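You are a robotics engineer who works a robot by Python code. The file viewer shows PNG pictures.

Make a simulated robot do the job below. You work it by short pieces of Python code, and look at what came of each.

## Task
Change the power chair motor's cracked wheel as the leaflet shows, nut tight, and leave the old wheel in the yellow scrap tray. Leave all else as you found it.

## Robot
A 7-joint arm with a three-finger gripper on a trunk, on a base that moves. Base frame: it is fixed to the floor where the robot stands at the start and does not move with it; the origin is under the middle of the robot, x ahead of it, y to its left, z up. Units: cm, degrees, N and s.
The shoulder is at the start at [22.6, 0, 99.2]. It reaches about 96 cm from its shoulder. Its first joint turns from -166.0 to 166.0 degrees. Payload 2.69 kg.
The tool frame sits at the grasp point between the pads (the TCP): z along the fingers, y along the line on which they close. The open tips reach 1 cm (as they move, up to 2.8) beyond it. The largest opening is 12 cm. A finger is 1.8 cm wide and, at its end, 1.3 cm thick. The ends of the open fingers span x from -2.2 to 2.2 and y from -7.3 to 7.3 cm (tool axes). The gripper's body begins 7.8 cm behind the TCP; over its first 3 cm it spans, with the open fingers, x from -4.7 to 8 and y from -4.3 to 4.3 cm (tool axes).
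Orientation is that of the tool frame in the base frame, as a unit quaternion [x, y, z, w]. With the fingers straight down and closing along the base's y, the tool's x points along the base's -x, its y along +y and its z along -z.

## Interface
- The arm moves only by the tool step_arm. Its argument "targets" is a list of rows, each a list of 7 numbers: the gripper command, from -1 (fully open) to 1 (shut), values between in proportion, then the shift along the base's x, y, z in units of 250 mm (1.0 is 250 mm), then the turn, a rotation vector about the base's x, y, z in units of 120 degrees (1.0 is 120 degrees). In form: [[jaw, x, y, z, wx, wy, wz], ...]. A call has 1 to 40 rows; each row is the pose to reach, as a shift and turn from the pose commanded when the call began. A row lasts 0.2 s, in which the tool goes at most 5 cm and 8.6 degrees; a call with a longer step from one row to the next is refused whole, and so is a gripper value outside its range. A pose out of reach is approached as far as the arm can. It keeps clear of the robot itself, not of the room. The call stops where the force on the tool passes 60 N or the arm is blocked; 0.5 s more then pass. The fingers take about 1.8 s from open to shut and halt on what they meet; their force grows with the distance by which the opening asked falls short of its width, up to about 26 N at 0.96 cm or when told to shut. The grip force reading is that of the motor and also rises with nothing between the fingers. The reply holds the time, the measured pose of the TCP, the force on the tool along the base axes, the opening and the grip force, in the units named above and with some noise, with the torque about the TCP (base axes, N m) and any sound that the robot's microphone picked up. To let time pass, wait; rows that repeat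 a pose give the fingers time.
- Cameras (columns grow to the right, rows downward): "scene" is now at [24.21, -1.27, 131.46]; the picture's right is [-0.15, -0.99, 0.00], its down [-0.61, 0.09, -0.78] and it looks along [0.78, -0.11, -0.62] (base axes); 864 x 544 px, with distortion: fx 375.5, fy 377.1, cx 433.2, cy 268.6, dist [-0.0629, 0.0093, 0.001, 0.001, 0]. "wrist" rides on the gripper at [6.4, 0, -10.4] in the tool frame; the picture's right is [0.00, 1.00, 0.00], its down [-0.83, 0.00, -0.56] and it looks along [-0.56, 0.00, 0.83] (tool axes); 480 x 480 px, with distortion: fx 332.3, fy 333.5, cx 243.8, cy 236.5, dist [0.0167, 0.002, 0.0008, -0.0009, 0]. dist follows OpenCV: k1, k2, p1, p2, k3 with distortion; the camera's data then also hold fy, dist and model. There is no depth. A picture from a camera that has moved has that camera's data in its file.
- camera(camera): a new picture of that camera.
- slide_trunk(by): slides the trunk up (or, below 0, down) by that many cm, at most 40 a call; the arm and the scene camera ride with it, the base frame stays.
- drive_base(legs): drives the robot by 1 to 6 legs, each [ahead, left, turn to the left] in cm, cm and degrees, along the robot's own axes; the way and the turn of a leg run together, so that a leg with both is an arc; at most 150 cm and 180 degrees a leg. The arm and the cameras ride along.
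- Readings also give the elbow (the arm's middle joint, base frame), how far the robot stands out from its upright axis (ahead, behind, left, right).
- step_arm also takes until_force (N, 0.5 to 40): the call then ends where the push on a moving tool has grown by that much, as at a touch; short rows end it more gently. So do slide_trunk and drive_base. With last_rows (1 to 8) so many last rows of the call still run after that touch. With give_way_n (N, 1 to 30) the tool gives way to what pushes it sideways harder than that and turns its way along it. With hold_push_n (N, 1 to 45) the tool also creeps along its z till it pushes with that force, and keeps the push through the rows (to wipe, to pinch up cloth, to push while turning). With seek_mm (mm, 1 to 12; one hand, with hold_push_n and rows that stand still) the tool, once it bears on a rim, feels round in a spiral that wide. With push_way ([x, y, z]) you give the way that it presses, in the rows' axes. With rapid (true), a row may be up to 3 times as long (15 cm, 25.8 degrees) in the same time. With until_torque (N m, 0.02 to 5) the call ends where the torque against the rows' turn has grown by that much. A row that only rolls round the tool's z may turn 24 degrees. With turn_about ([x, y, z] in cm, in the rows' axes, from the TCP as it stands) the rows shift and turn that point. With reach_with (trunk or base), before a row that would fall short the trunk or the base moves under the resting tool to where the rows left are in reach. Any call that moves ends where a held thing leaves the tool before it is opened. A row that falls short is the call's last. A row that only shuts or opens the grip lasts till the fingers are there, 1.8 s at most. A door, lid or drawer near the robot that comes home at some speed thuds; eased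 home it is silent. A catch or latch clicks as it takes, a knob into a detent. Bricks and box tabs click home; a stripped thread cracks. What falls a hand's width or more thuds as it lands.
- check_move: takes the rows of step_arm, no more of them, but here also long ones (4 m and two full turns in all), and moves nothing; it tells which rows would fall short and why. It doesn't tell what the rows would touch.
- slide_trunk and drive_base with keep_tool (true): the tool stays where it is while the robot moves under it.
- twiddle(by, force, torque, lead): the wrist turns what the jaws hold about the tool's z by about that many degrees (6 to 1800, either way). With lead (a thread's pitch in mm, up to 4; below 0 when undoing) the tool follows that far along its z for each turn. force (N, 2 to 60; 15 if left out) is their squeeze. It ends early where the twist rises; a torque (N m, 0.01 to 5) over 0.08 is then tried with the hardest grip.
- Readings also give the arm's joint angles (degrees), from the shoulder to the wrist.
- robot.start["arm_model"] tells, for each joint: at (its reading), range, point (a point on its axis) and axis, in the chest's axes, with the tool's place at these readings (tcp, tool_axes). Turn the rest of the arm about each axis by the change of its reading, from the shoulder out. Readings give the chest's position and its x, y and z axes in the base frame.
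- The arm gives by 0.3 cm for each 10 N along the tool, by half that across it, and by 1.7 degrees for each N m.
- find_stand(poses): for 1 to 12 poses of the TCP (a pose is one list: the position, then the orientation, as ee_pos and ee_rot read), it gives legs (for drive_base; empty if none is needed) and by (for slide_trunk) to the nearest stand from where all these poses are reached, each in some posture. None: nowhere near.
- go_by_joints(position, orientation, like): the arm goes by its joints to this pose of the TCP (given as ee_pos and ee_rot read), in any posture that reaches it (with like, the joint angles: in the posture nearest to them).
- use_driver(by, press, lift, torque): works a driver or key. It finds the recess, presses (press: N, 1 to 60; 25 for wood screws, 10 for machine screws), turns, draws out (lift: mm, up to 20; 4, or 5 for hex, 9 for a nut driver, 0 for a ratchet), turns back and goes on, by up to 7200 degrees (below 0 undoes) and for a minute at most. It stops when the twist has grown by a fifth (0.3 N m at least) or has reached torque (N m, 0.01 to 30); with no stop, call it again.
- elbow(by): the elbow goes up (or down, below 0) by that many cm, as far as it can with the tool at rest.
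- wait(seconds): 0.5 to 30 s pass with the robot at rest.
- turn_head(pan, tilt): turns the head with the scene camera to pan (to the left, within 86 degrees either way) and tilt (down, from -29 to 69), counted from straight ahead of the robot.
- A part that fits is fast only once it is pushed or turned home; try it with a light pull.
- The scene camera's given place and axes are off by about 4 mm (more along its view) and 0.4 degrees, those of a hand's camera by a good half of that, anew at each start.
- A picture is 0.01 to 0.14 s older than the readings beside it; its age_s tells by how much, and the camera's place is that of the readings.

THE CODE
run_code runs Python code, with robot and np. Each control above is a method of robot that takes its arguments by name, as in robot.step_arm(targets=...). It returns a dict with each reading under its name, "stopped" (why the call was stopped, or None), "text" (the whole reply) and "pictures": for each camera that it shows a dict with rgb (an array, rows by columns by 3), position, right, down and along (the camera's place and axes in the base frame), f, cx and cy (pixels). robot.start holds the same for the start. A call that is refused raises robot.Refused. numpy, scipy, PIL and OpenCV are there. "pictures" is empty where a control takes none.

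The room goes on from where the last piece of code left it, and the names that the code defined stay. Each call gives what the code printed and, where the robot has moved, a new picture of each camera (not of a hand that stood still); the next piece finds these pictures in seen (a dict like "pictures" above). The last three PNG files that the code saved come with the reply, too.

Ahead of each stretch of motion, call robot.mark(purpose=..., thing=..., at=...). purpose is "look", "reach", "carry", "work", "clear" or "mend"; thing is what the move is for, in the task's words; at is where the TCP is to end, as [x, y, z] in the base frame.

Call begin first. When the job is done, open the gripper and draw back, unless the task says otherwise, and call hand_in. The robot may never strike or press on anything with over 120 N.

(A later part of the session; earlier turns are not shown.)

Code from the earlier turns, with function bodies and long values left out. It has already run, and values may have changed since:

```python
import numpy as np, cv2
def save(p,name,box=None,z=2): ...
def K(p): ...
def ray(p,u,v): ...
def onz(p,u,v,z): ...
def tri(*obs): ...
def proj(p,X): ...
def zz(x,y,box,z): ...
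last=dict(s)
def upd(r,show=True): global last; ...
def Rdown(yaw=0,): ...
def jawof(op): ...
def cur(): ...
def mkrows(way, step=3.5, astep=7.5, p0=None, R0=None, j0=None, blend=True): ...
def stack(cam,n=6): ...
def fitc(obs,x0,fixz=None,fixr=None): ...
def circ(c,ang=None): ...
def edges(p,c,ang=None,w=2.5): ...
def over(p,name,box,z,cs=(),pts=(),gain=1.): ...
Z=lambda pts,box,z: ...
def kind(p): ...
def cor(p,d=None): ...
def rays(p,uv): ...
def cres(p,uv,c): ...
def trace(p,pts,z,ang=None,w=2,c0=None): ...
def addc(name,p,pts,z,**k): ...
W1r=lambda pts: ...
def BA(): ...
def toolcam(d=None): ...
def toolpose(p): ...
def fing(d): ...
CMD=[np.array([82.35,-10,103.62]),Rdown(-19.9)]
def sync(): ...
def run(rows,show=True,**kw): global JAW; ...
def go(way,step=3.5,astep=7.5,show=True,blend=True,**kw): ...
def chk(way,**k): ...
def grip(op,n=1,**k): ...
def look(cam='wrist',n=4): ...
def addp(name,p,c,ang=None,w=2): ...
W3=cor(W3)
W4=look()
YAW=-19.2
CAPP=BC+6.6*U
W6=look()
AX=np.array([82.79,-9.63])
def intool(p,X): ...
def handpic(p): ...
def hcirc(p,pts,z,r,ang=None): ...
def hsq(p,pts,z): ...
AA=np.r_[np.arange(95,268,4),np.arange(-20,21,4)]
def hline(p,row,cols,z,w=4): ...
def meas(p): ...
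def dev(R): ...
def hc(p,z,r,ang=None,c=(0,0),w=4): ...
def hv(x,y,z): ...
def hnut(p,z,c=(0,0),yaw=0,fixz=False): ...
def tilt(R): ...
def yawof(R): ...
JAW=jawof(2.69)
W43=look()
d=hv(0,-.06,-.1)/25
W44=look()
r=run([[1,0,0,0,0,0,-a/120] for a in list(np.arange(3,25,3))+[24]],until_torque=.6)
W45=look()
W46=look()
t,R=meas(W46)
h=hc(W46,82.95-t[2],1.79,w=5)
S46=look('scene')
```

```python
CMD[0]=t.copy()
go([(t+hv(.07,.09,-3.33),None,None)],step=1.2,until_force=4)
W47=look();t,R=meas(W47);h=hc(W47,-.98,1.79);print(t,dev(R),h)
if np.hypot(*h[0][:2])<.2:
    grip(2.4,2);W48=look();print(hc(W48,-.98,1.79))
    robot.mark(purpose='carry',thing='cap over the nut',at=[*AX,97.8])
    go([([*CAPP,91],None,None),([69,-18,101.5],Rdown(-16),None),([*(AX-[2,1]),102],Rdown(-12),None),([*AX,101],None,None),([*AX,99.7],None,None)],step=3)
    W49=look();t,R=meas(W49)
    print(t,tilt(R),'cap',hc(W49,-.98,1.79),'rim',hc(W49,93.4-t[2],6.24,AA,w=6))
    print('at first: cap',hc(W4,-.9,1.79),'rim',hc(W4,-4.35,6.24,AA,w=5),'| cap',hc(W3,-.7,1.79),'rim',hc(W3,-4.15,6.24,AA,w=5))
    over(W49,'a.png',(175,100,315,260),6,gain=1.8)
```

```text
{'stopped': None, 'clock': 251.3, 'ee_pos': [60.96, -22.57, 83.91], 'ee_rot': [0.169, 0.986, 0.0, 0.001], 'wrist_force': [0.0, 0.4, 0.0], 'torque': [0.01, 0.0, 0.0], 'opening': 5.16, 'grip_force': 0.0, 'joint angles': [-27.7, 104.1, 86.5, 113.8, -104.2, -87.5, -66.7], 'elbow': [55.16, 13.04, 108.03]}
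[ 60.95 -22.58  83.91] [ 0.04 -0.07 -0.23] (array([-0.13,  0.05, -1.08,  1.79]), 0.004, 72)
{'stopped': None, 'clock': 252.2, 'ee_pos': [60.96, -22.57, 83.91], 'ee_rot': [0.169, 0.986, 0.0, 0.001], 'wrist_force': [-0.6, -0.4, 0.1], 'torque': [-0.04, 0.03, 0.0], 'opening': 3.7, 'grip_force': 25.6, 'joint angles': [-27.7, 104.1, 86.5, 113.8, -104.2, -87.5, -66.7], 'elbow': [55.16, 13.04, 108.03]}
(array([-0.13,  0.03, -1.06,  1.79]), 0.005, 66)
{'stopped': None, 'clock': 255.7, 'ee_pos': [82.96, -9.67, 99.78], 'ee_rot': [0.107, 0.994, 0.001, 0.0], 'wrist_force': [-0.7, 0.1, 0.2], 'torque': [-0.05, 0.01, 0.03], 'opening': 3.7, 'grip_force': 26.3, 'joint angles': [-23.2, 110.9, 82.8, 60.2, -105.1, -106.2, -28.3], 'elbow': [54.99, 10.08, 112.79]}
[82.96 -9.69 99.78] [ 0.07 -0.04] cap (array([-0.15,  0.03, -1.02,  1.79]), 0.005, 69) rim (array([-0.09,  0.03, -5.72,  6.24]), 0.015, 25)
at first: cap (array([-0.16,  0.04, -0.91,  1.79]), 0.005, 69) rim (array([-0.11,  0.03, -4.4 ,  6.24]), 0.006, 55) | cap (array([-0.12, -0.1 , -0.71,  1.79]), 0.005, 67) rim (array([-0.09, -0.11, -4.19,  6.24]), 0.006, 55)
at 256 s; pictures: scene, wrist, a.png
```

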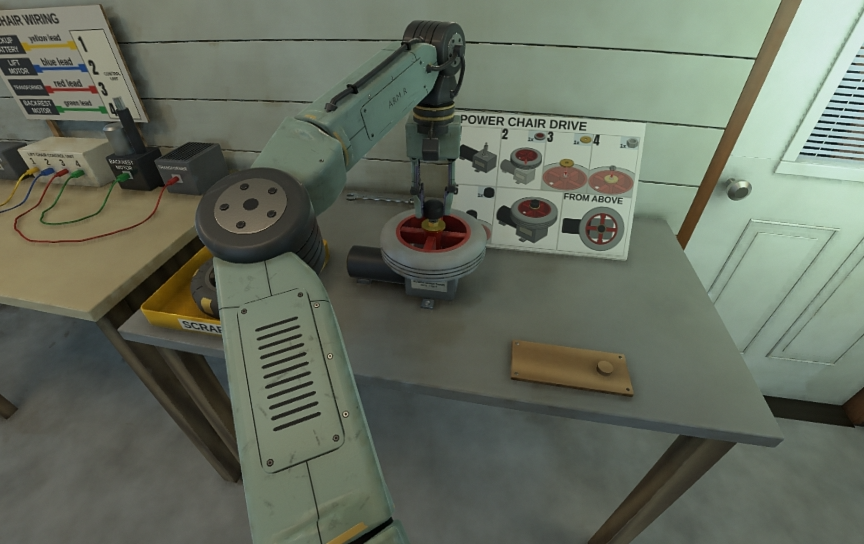

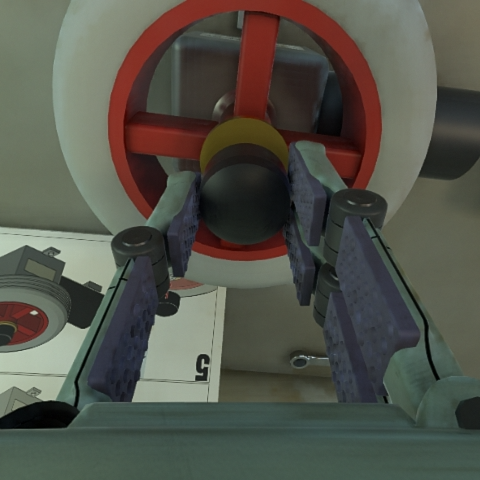

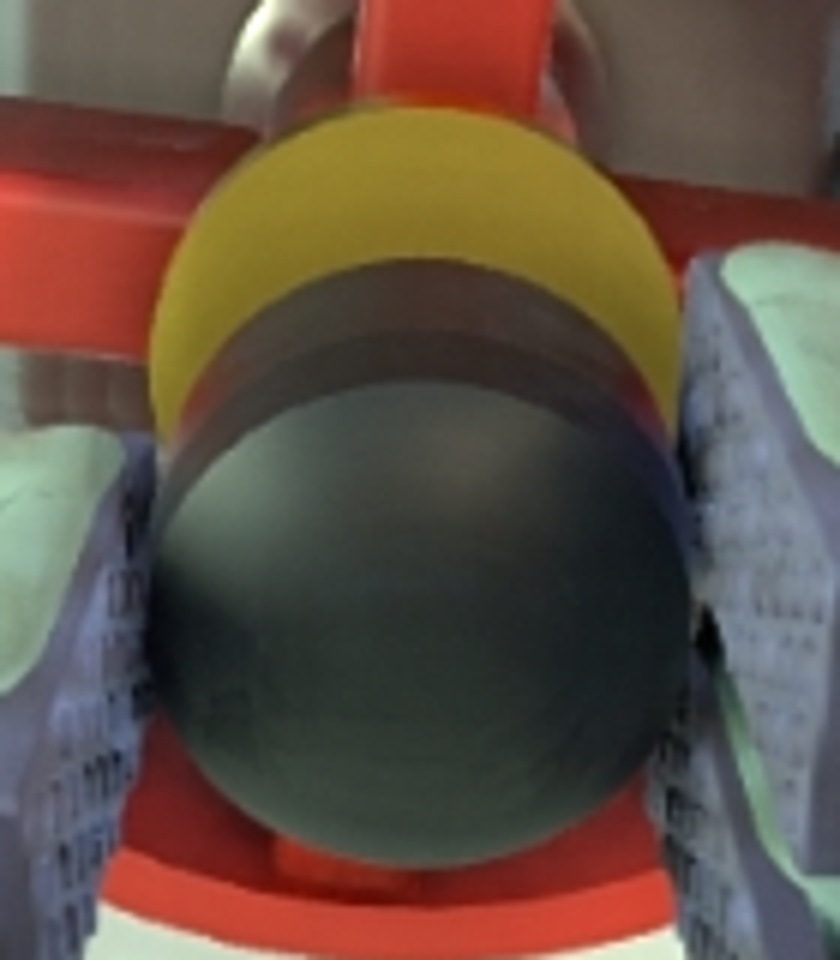

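```python
for c in[(-.25,0),(-.15,0)]:
    print(hc(W49,-6.38,6.24,AA,c=c,w=4),hc(W49,-6.38,7.0,AA,c=c,w=4),hc(W49,-5.1,2.21,np.arange(105,255,4),c=c,w=3))
print(hnut(W43,-2.1),hc(W43,-4.35,6.24,AA,c=(.06,-.07),w=3),hc(W43,-3.05,2.21,np.r_[130:235:4,-35:36:4],c=(.06,-.07),w=3))
```

```text
(array([-0.27,  0.02, -6.46,  6.24]), 0.006, 55) (array([-0.27,  0.01, -6.47,  7.  ]), 0.006, 45) (array([-0.32,  0.01, -5.03,  2.21]), 0.007, 36)
(array([-0.27,  0.02, -6.46,  6.24]), 0.006, 55) (array([-0.27,  0.01, -6.47,  7.  ]), 0.006, 45) (array([-0.32,  0.01, -5.03,  2.21]), 0.006, 36)
[-0.01 -0.08 -2.12  1.55] (array([ 0.06, -0.07, -4.34,  6.24]), 0.007, 55) (array([ 0.07, -0.08, -3.09,  2.21]), 0.004, 40)
at 256 s; pictures: none, as the robot has not moved
```

```python
robot.mark(purpose='work',thing='cap over the nut',at=[*AX,97.8])
p=CMD[0]+np.array([-.185,.03,0])
go([(p+[0,0,-.4],None,None),(p+[0,0,-2.8],None,None)],step=.2,until_force=18);print(last['text'])
W50=look();t,R=meas(W50)
c_=hc(W50,-1.0,1.79,c=(-.14,.03),w=3);rr=hc(W50,93.35-t[2],6.24,AA,c=(-.08,.02),w=4);print(t,c_,rr,'cap over rim',c_[0][2]-rr[0][2])
over(W50,'a.png',(90,60,400,370),3,gain=1.5)
```

```text
{'stopped': "stopped in row 17: the force on the tool changed by as much as was asked; the commanded pose now lies on the row's line, as far along as the tool got", 'clock': 259.8, 'ee_pos': [82.86, -9.7, 97.73], 'ee_rot': [0.106, 0.994, -0.001, 0.004], 'wrist_force': [2.0, 0.5, 2.3], 'torque': [0.01, -0.1, -0.01], 'opening': 3.7, 'grip_force': 25.8, 'joint angles': [-24.9, 109.0, 82.3, 64.1, -103.9, -104.6, -30.1], 'elbow': [54.94, 10.96, 111.41]}
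clock: 259.8
ee_pos: [82.86, -9.7, 97.73]
ee_rot: [0.106, 0.994, -0.001, 0.004]
wrist_force: [2.0, 0.5, 2.3]
torque: [0.01, -0.1, -0.01]
opening: 3.7
grip_force: 25.8
joint angles: [-24.9, 109.0, 82.3, 64.1, -103.9, -104.6, -30.1]
elbow: [54.94, 10.96, 111.41]
joints allow a turn about the tool's z of: [200.0, -140.0]
trunk travel left (down, up): [-56.9, 4.4]
robot x, y, heading: [-0.06, -0.23, 0.1]
stands out: [87.8, 30.6, 30.6, 30.6]
chest position: [12.68, -0.08, 99.19]
chest axes: [[1.0, 0.0, 0.0002], [0.0, 1.0, -0.0001], [-0.0002, 0.0001, 1.0]]
head pan, tilt: [-8.4, 38.4]
heard: snap
stopped in row 17: the force on the tool changed by as much as was asked; the commanded pose now lies on the row's line, as far along as the tool got
[82.86 -9.64 97.79] (array([-0.1 ,  0.04, -1.01,  1.79]), 0.007, 69) (array([-0.07,  0.04, -4.51,  6.24]), 0.009, 55) cap over rim 3.502156251290237
at 260 s; pictures: scene, wrist, a.png
```

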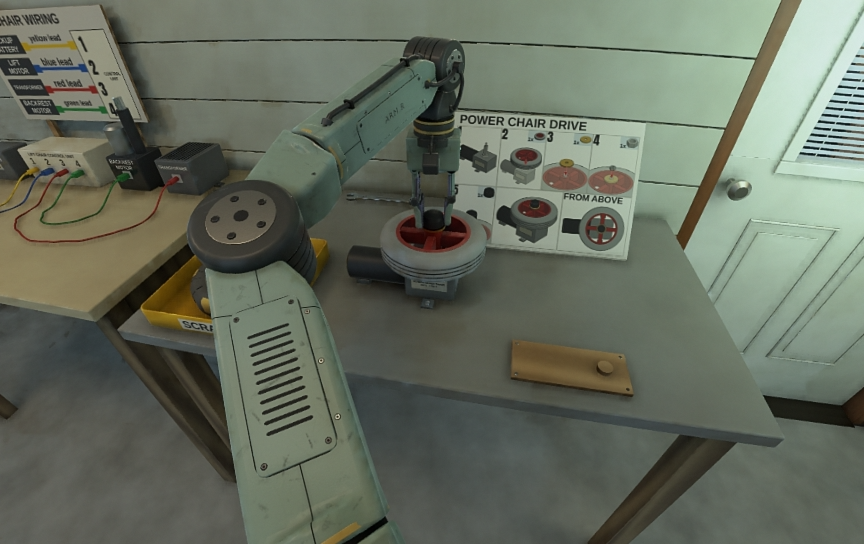

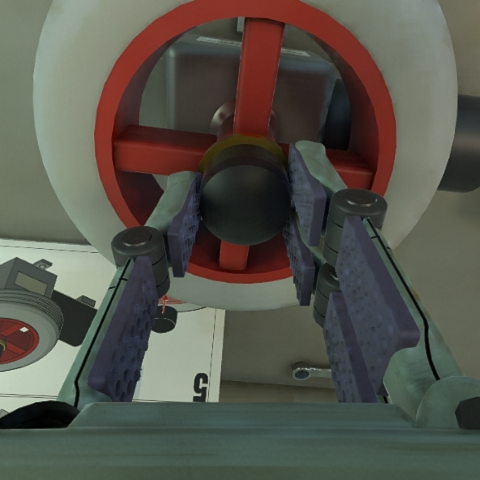

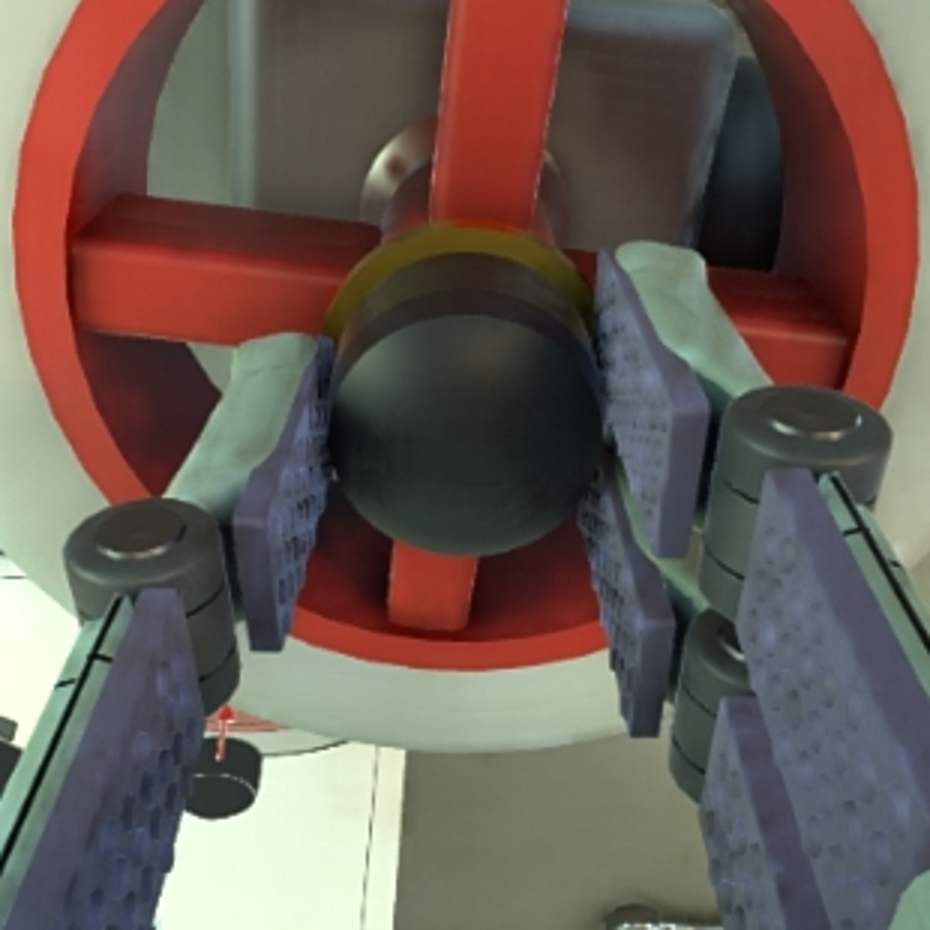

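```python
r=run([[JAW,0,0,z/25,0,0,0] for z in (.04,.08,.12,.16,.2,.2,.2)],until_force=5);print(r['text'])
W51=look();t,R=meas(W51)
c_=hc(W51,-1.0,1.79,c=(-.14,.03),w=3);rr=hc(W51,93.35-t[2],6.24,AA,c=(-.08,.02),w=4);print(t,c_,rr,'cap over rim',c_[0][2]-rr[0][2])
```

```text
{'stopped': None, 'clock': 261.3, 'ee_pos': [82.87, -9.7, 97.73], 'ee_rot': [0.106, 0.994, 0.0, 0.003], 'wrist_force': [-0.2, -0.5, -2.5], 'torque': [-0.06, -0.03, -0.01], 'opening': 3.7, 'grip_force': 26.3, 'joint angles': [-24.8, 108.9, 82.2, 63.9, -103.9, -104.7, -30.1], 'elbow': [54.94, 10.96, 111.41]}
clock: 261.3
ee_pos: [82.87, -9.7, 97.73]
ee_rot: [0.106, 0.994, 0.0, 0.003]
wrist_force: [-0.2, -0.5, -2.5]
mean force: [-0.73, 0.14, -2.49]
torque: [-0.06, -0.03, -0.01]
opening: 3.7
grip_force: 26.3
joint angles: [-24.8, 108.9, 82.2, 63.9, -103.9, -104.7, -30.1]
elbow: [54.94, 10.96, 111.41]
joints allow a turn about the tool's z of: [200.0, -140.0]
trunk travel left (down, up): [-56.9, 4.4]
robot x, y, heading: [-0.06, -0.23, 0.1]
stands out: [87.9, 30.6, 30.6, 30.6]
chest position: [12.71, -0.08, 99.2]
chest axes: [[1.0, 0.0, -0.0002], [0.0, 1.0, 0.0], [0.0002, 0.0, 1.0]]
head pan, tilt: [-8.4, 38.4]
[82.81 -9.67 97.8 ] (array([-0.11,  0.04, -0.99,  1.79]), 0.007, 68) (array([-0.06,  0.05, -4.5 ,  6.24]), 0.007, 55) cap over rim 3.5065480399374165
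at 261 s; pictures: scene, wrist
```

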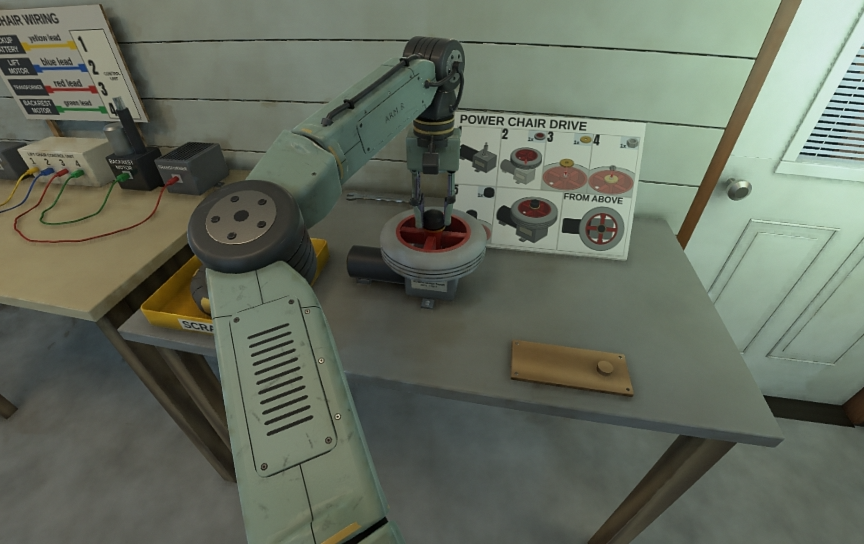

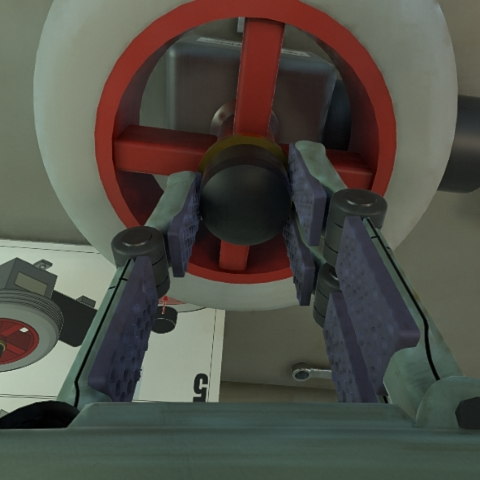

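```python
CMD[0]=t;CMD[1]=R
robot.mark(purpose='clear',thing='new wheel with its cap',at=[70,-23,106])
grip(6,show=False)
go([([*AX,102.5],None,jawof(8)),([70,-23,106],None,-1)],step=3);print(last['text'])
SF=look('scene');WF=look()
over(SF,'a.png',(110,100,670,420),2.5,gain=1.4)
over(SF,'b.png',(365,180,505,320),7,gain=1.6)
```

```text
{'stopped': None, 'clock': 264.7, 'ee_pos': [69.97, -22.89, 106.22], 'ee_rot': [0.106, 0.994, 0.002, 0.0], 'wrist_force': [0.3, 0.8, -0.1], 'torque': [-0.02, 0.03, -0.01], 'opening': 11.96, 'grip_force': 0.1, 'joint angles': [-18.0, 117.7, 75.5, 76.7, -115.0, -108.9, -54.2], 'elbow': [53.68, 6.41, 116.69]}
clock: 264.7
ee_pos: [69.97, -22.89, 106.22]
ee_rot: [0.106, 0.994, 0.002, 0.0]
wrist_force: [0.3, 0.8, -0.1]
torque: [-0.02, 0.03, -0.01]
opening: 11.96
grip_force: 0.1
joint angles: [-18.0, 117.7, 75.5, 76.7, -115.0, -108.9, -54.2]
elbow: [53.68, 6.41, 116.69]
joints allow a turn about the tool's z of: [220.0, -120.0]
trunk travel left (down, up): [-56.9, 4.4]
robot x, y, heading: [-0.06, -0.23, 0.1]
stands out: [74.9, 30.6, 30.6, 31.1]
chest position: [12.71, -0.07, 99.23]
chest axes: [[1.0, 0.0, -0.0001], [0.0, 1.0, -0.0001], [0.0001, 0.0001, 1.0]]
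head pan, tilt: [-8.4, 38.4]
at 265 s; pictures: scene, wrist, a.png, b.png
```

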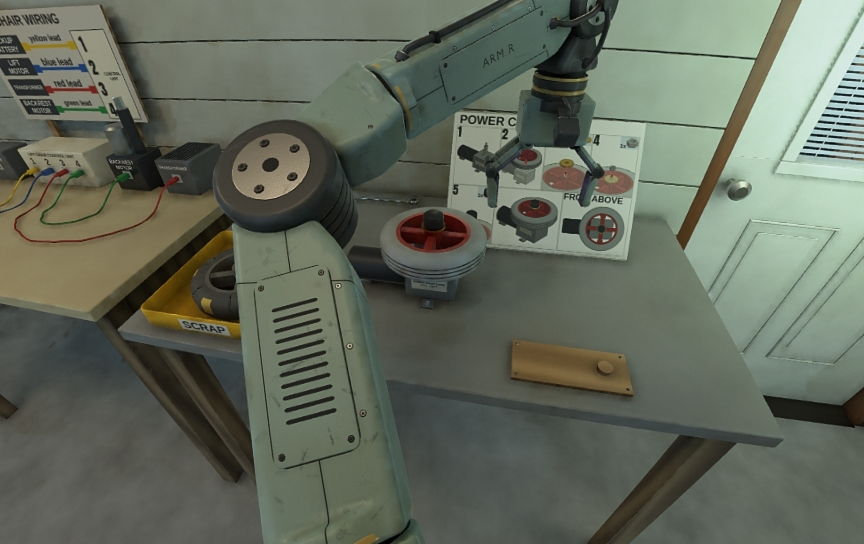

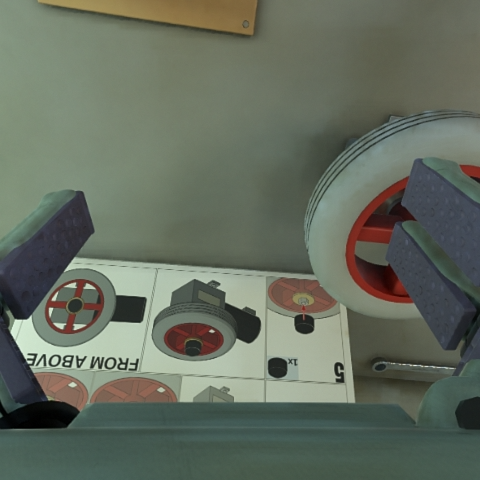

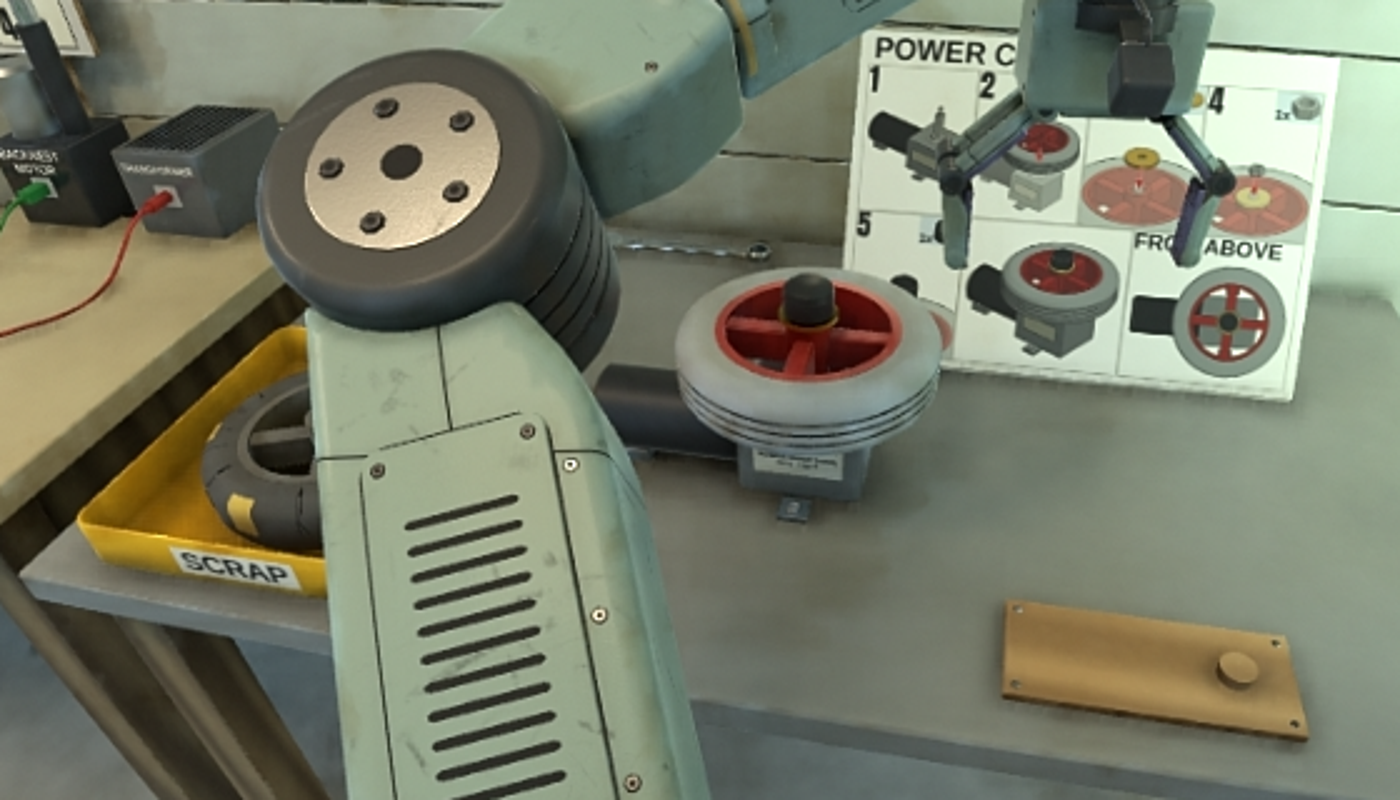

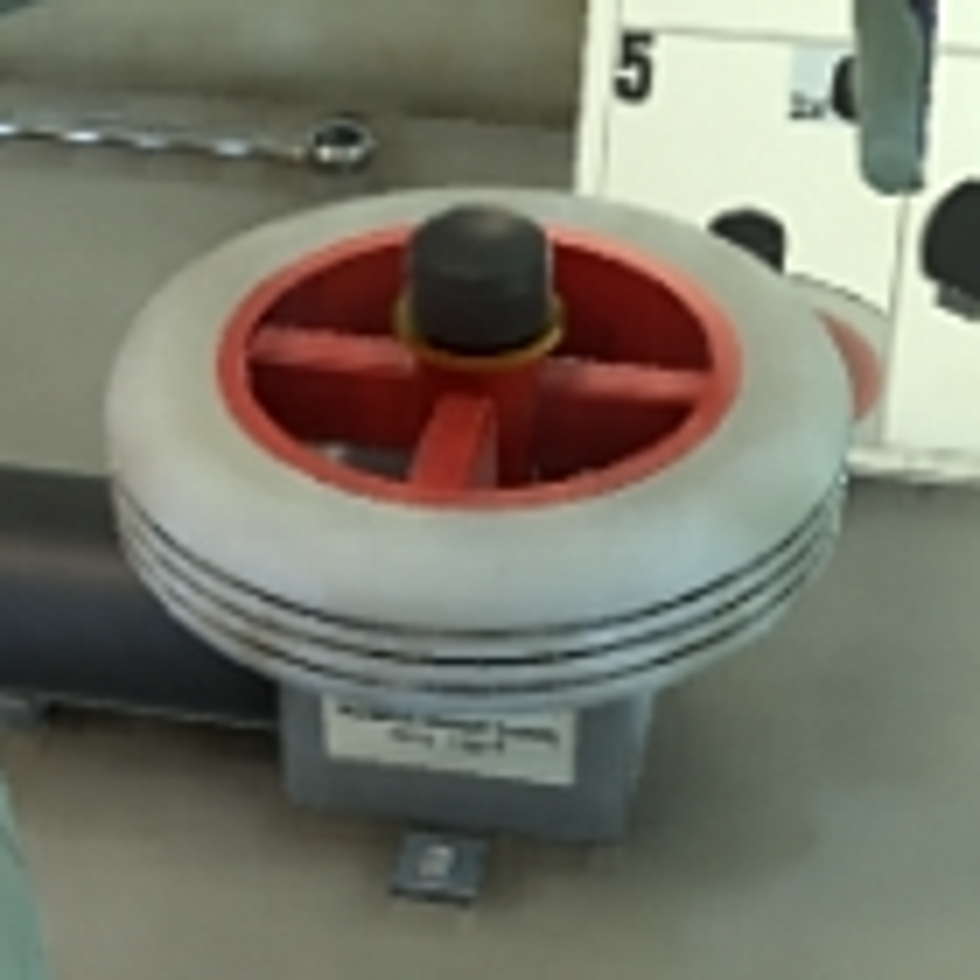

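Request:
hand_in()

```text
Handed in.
```

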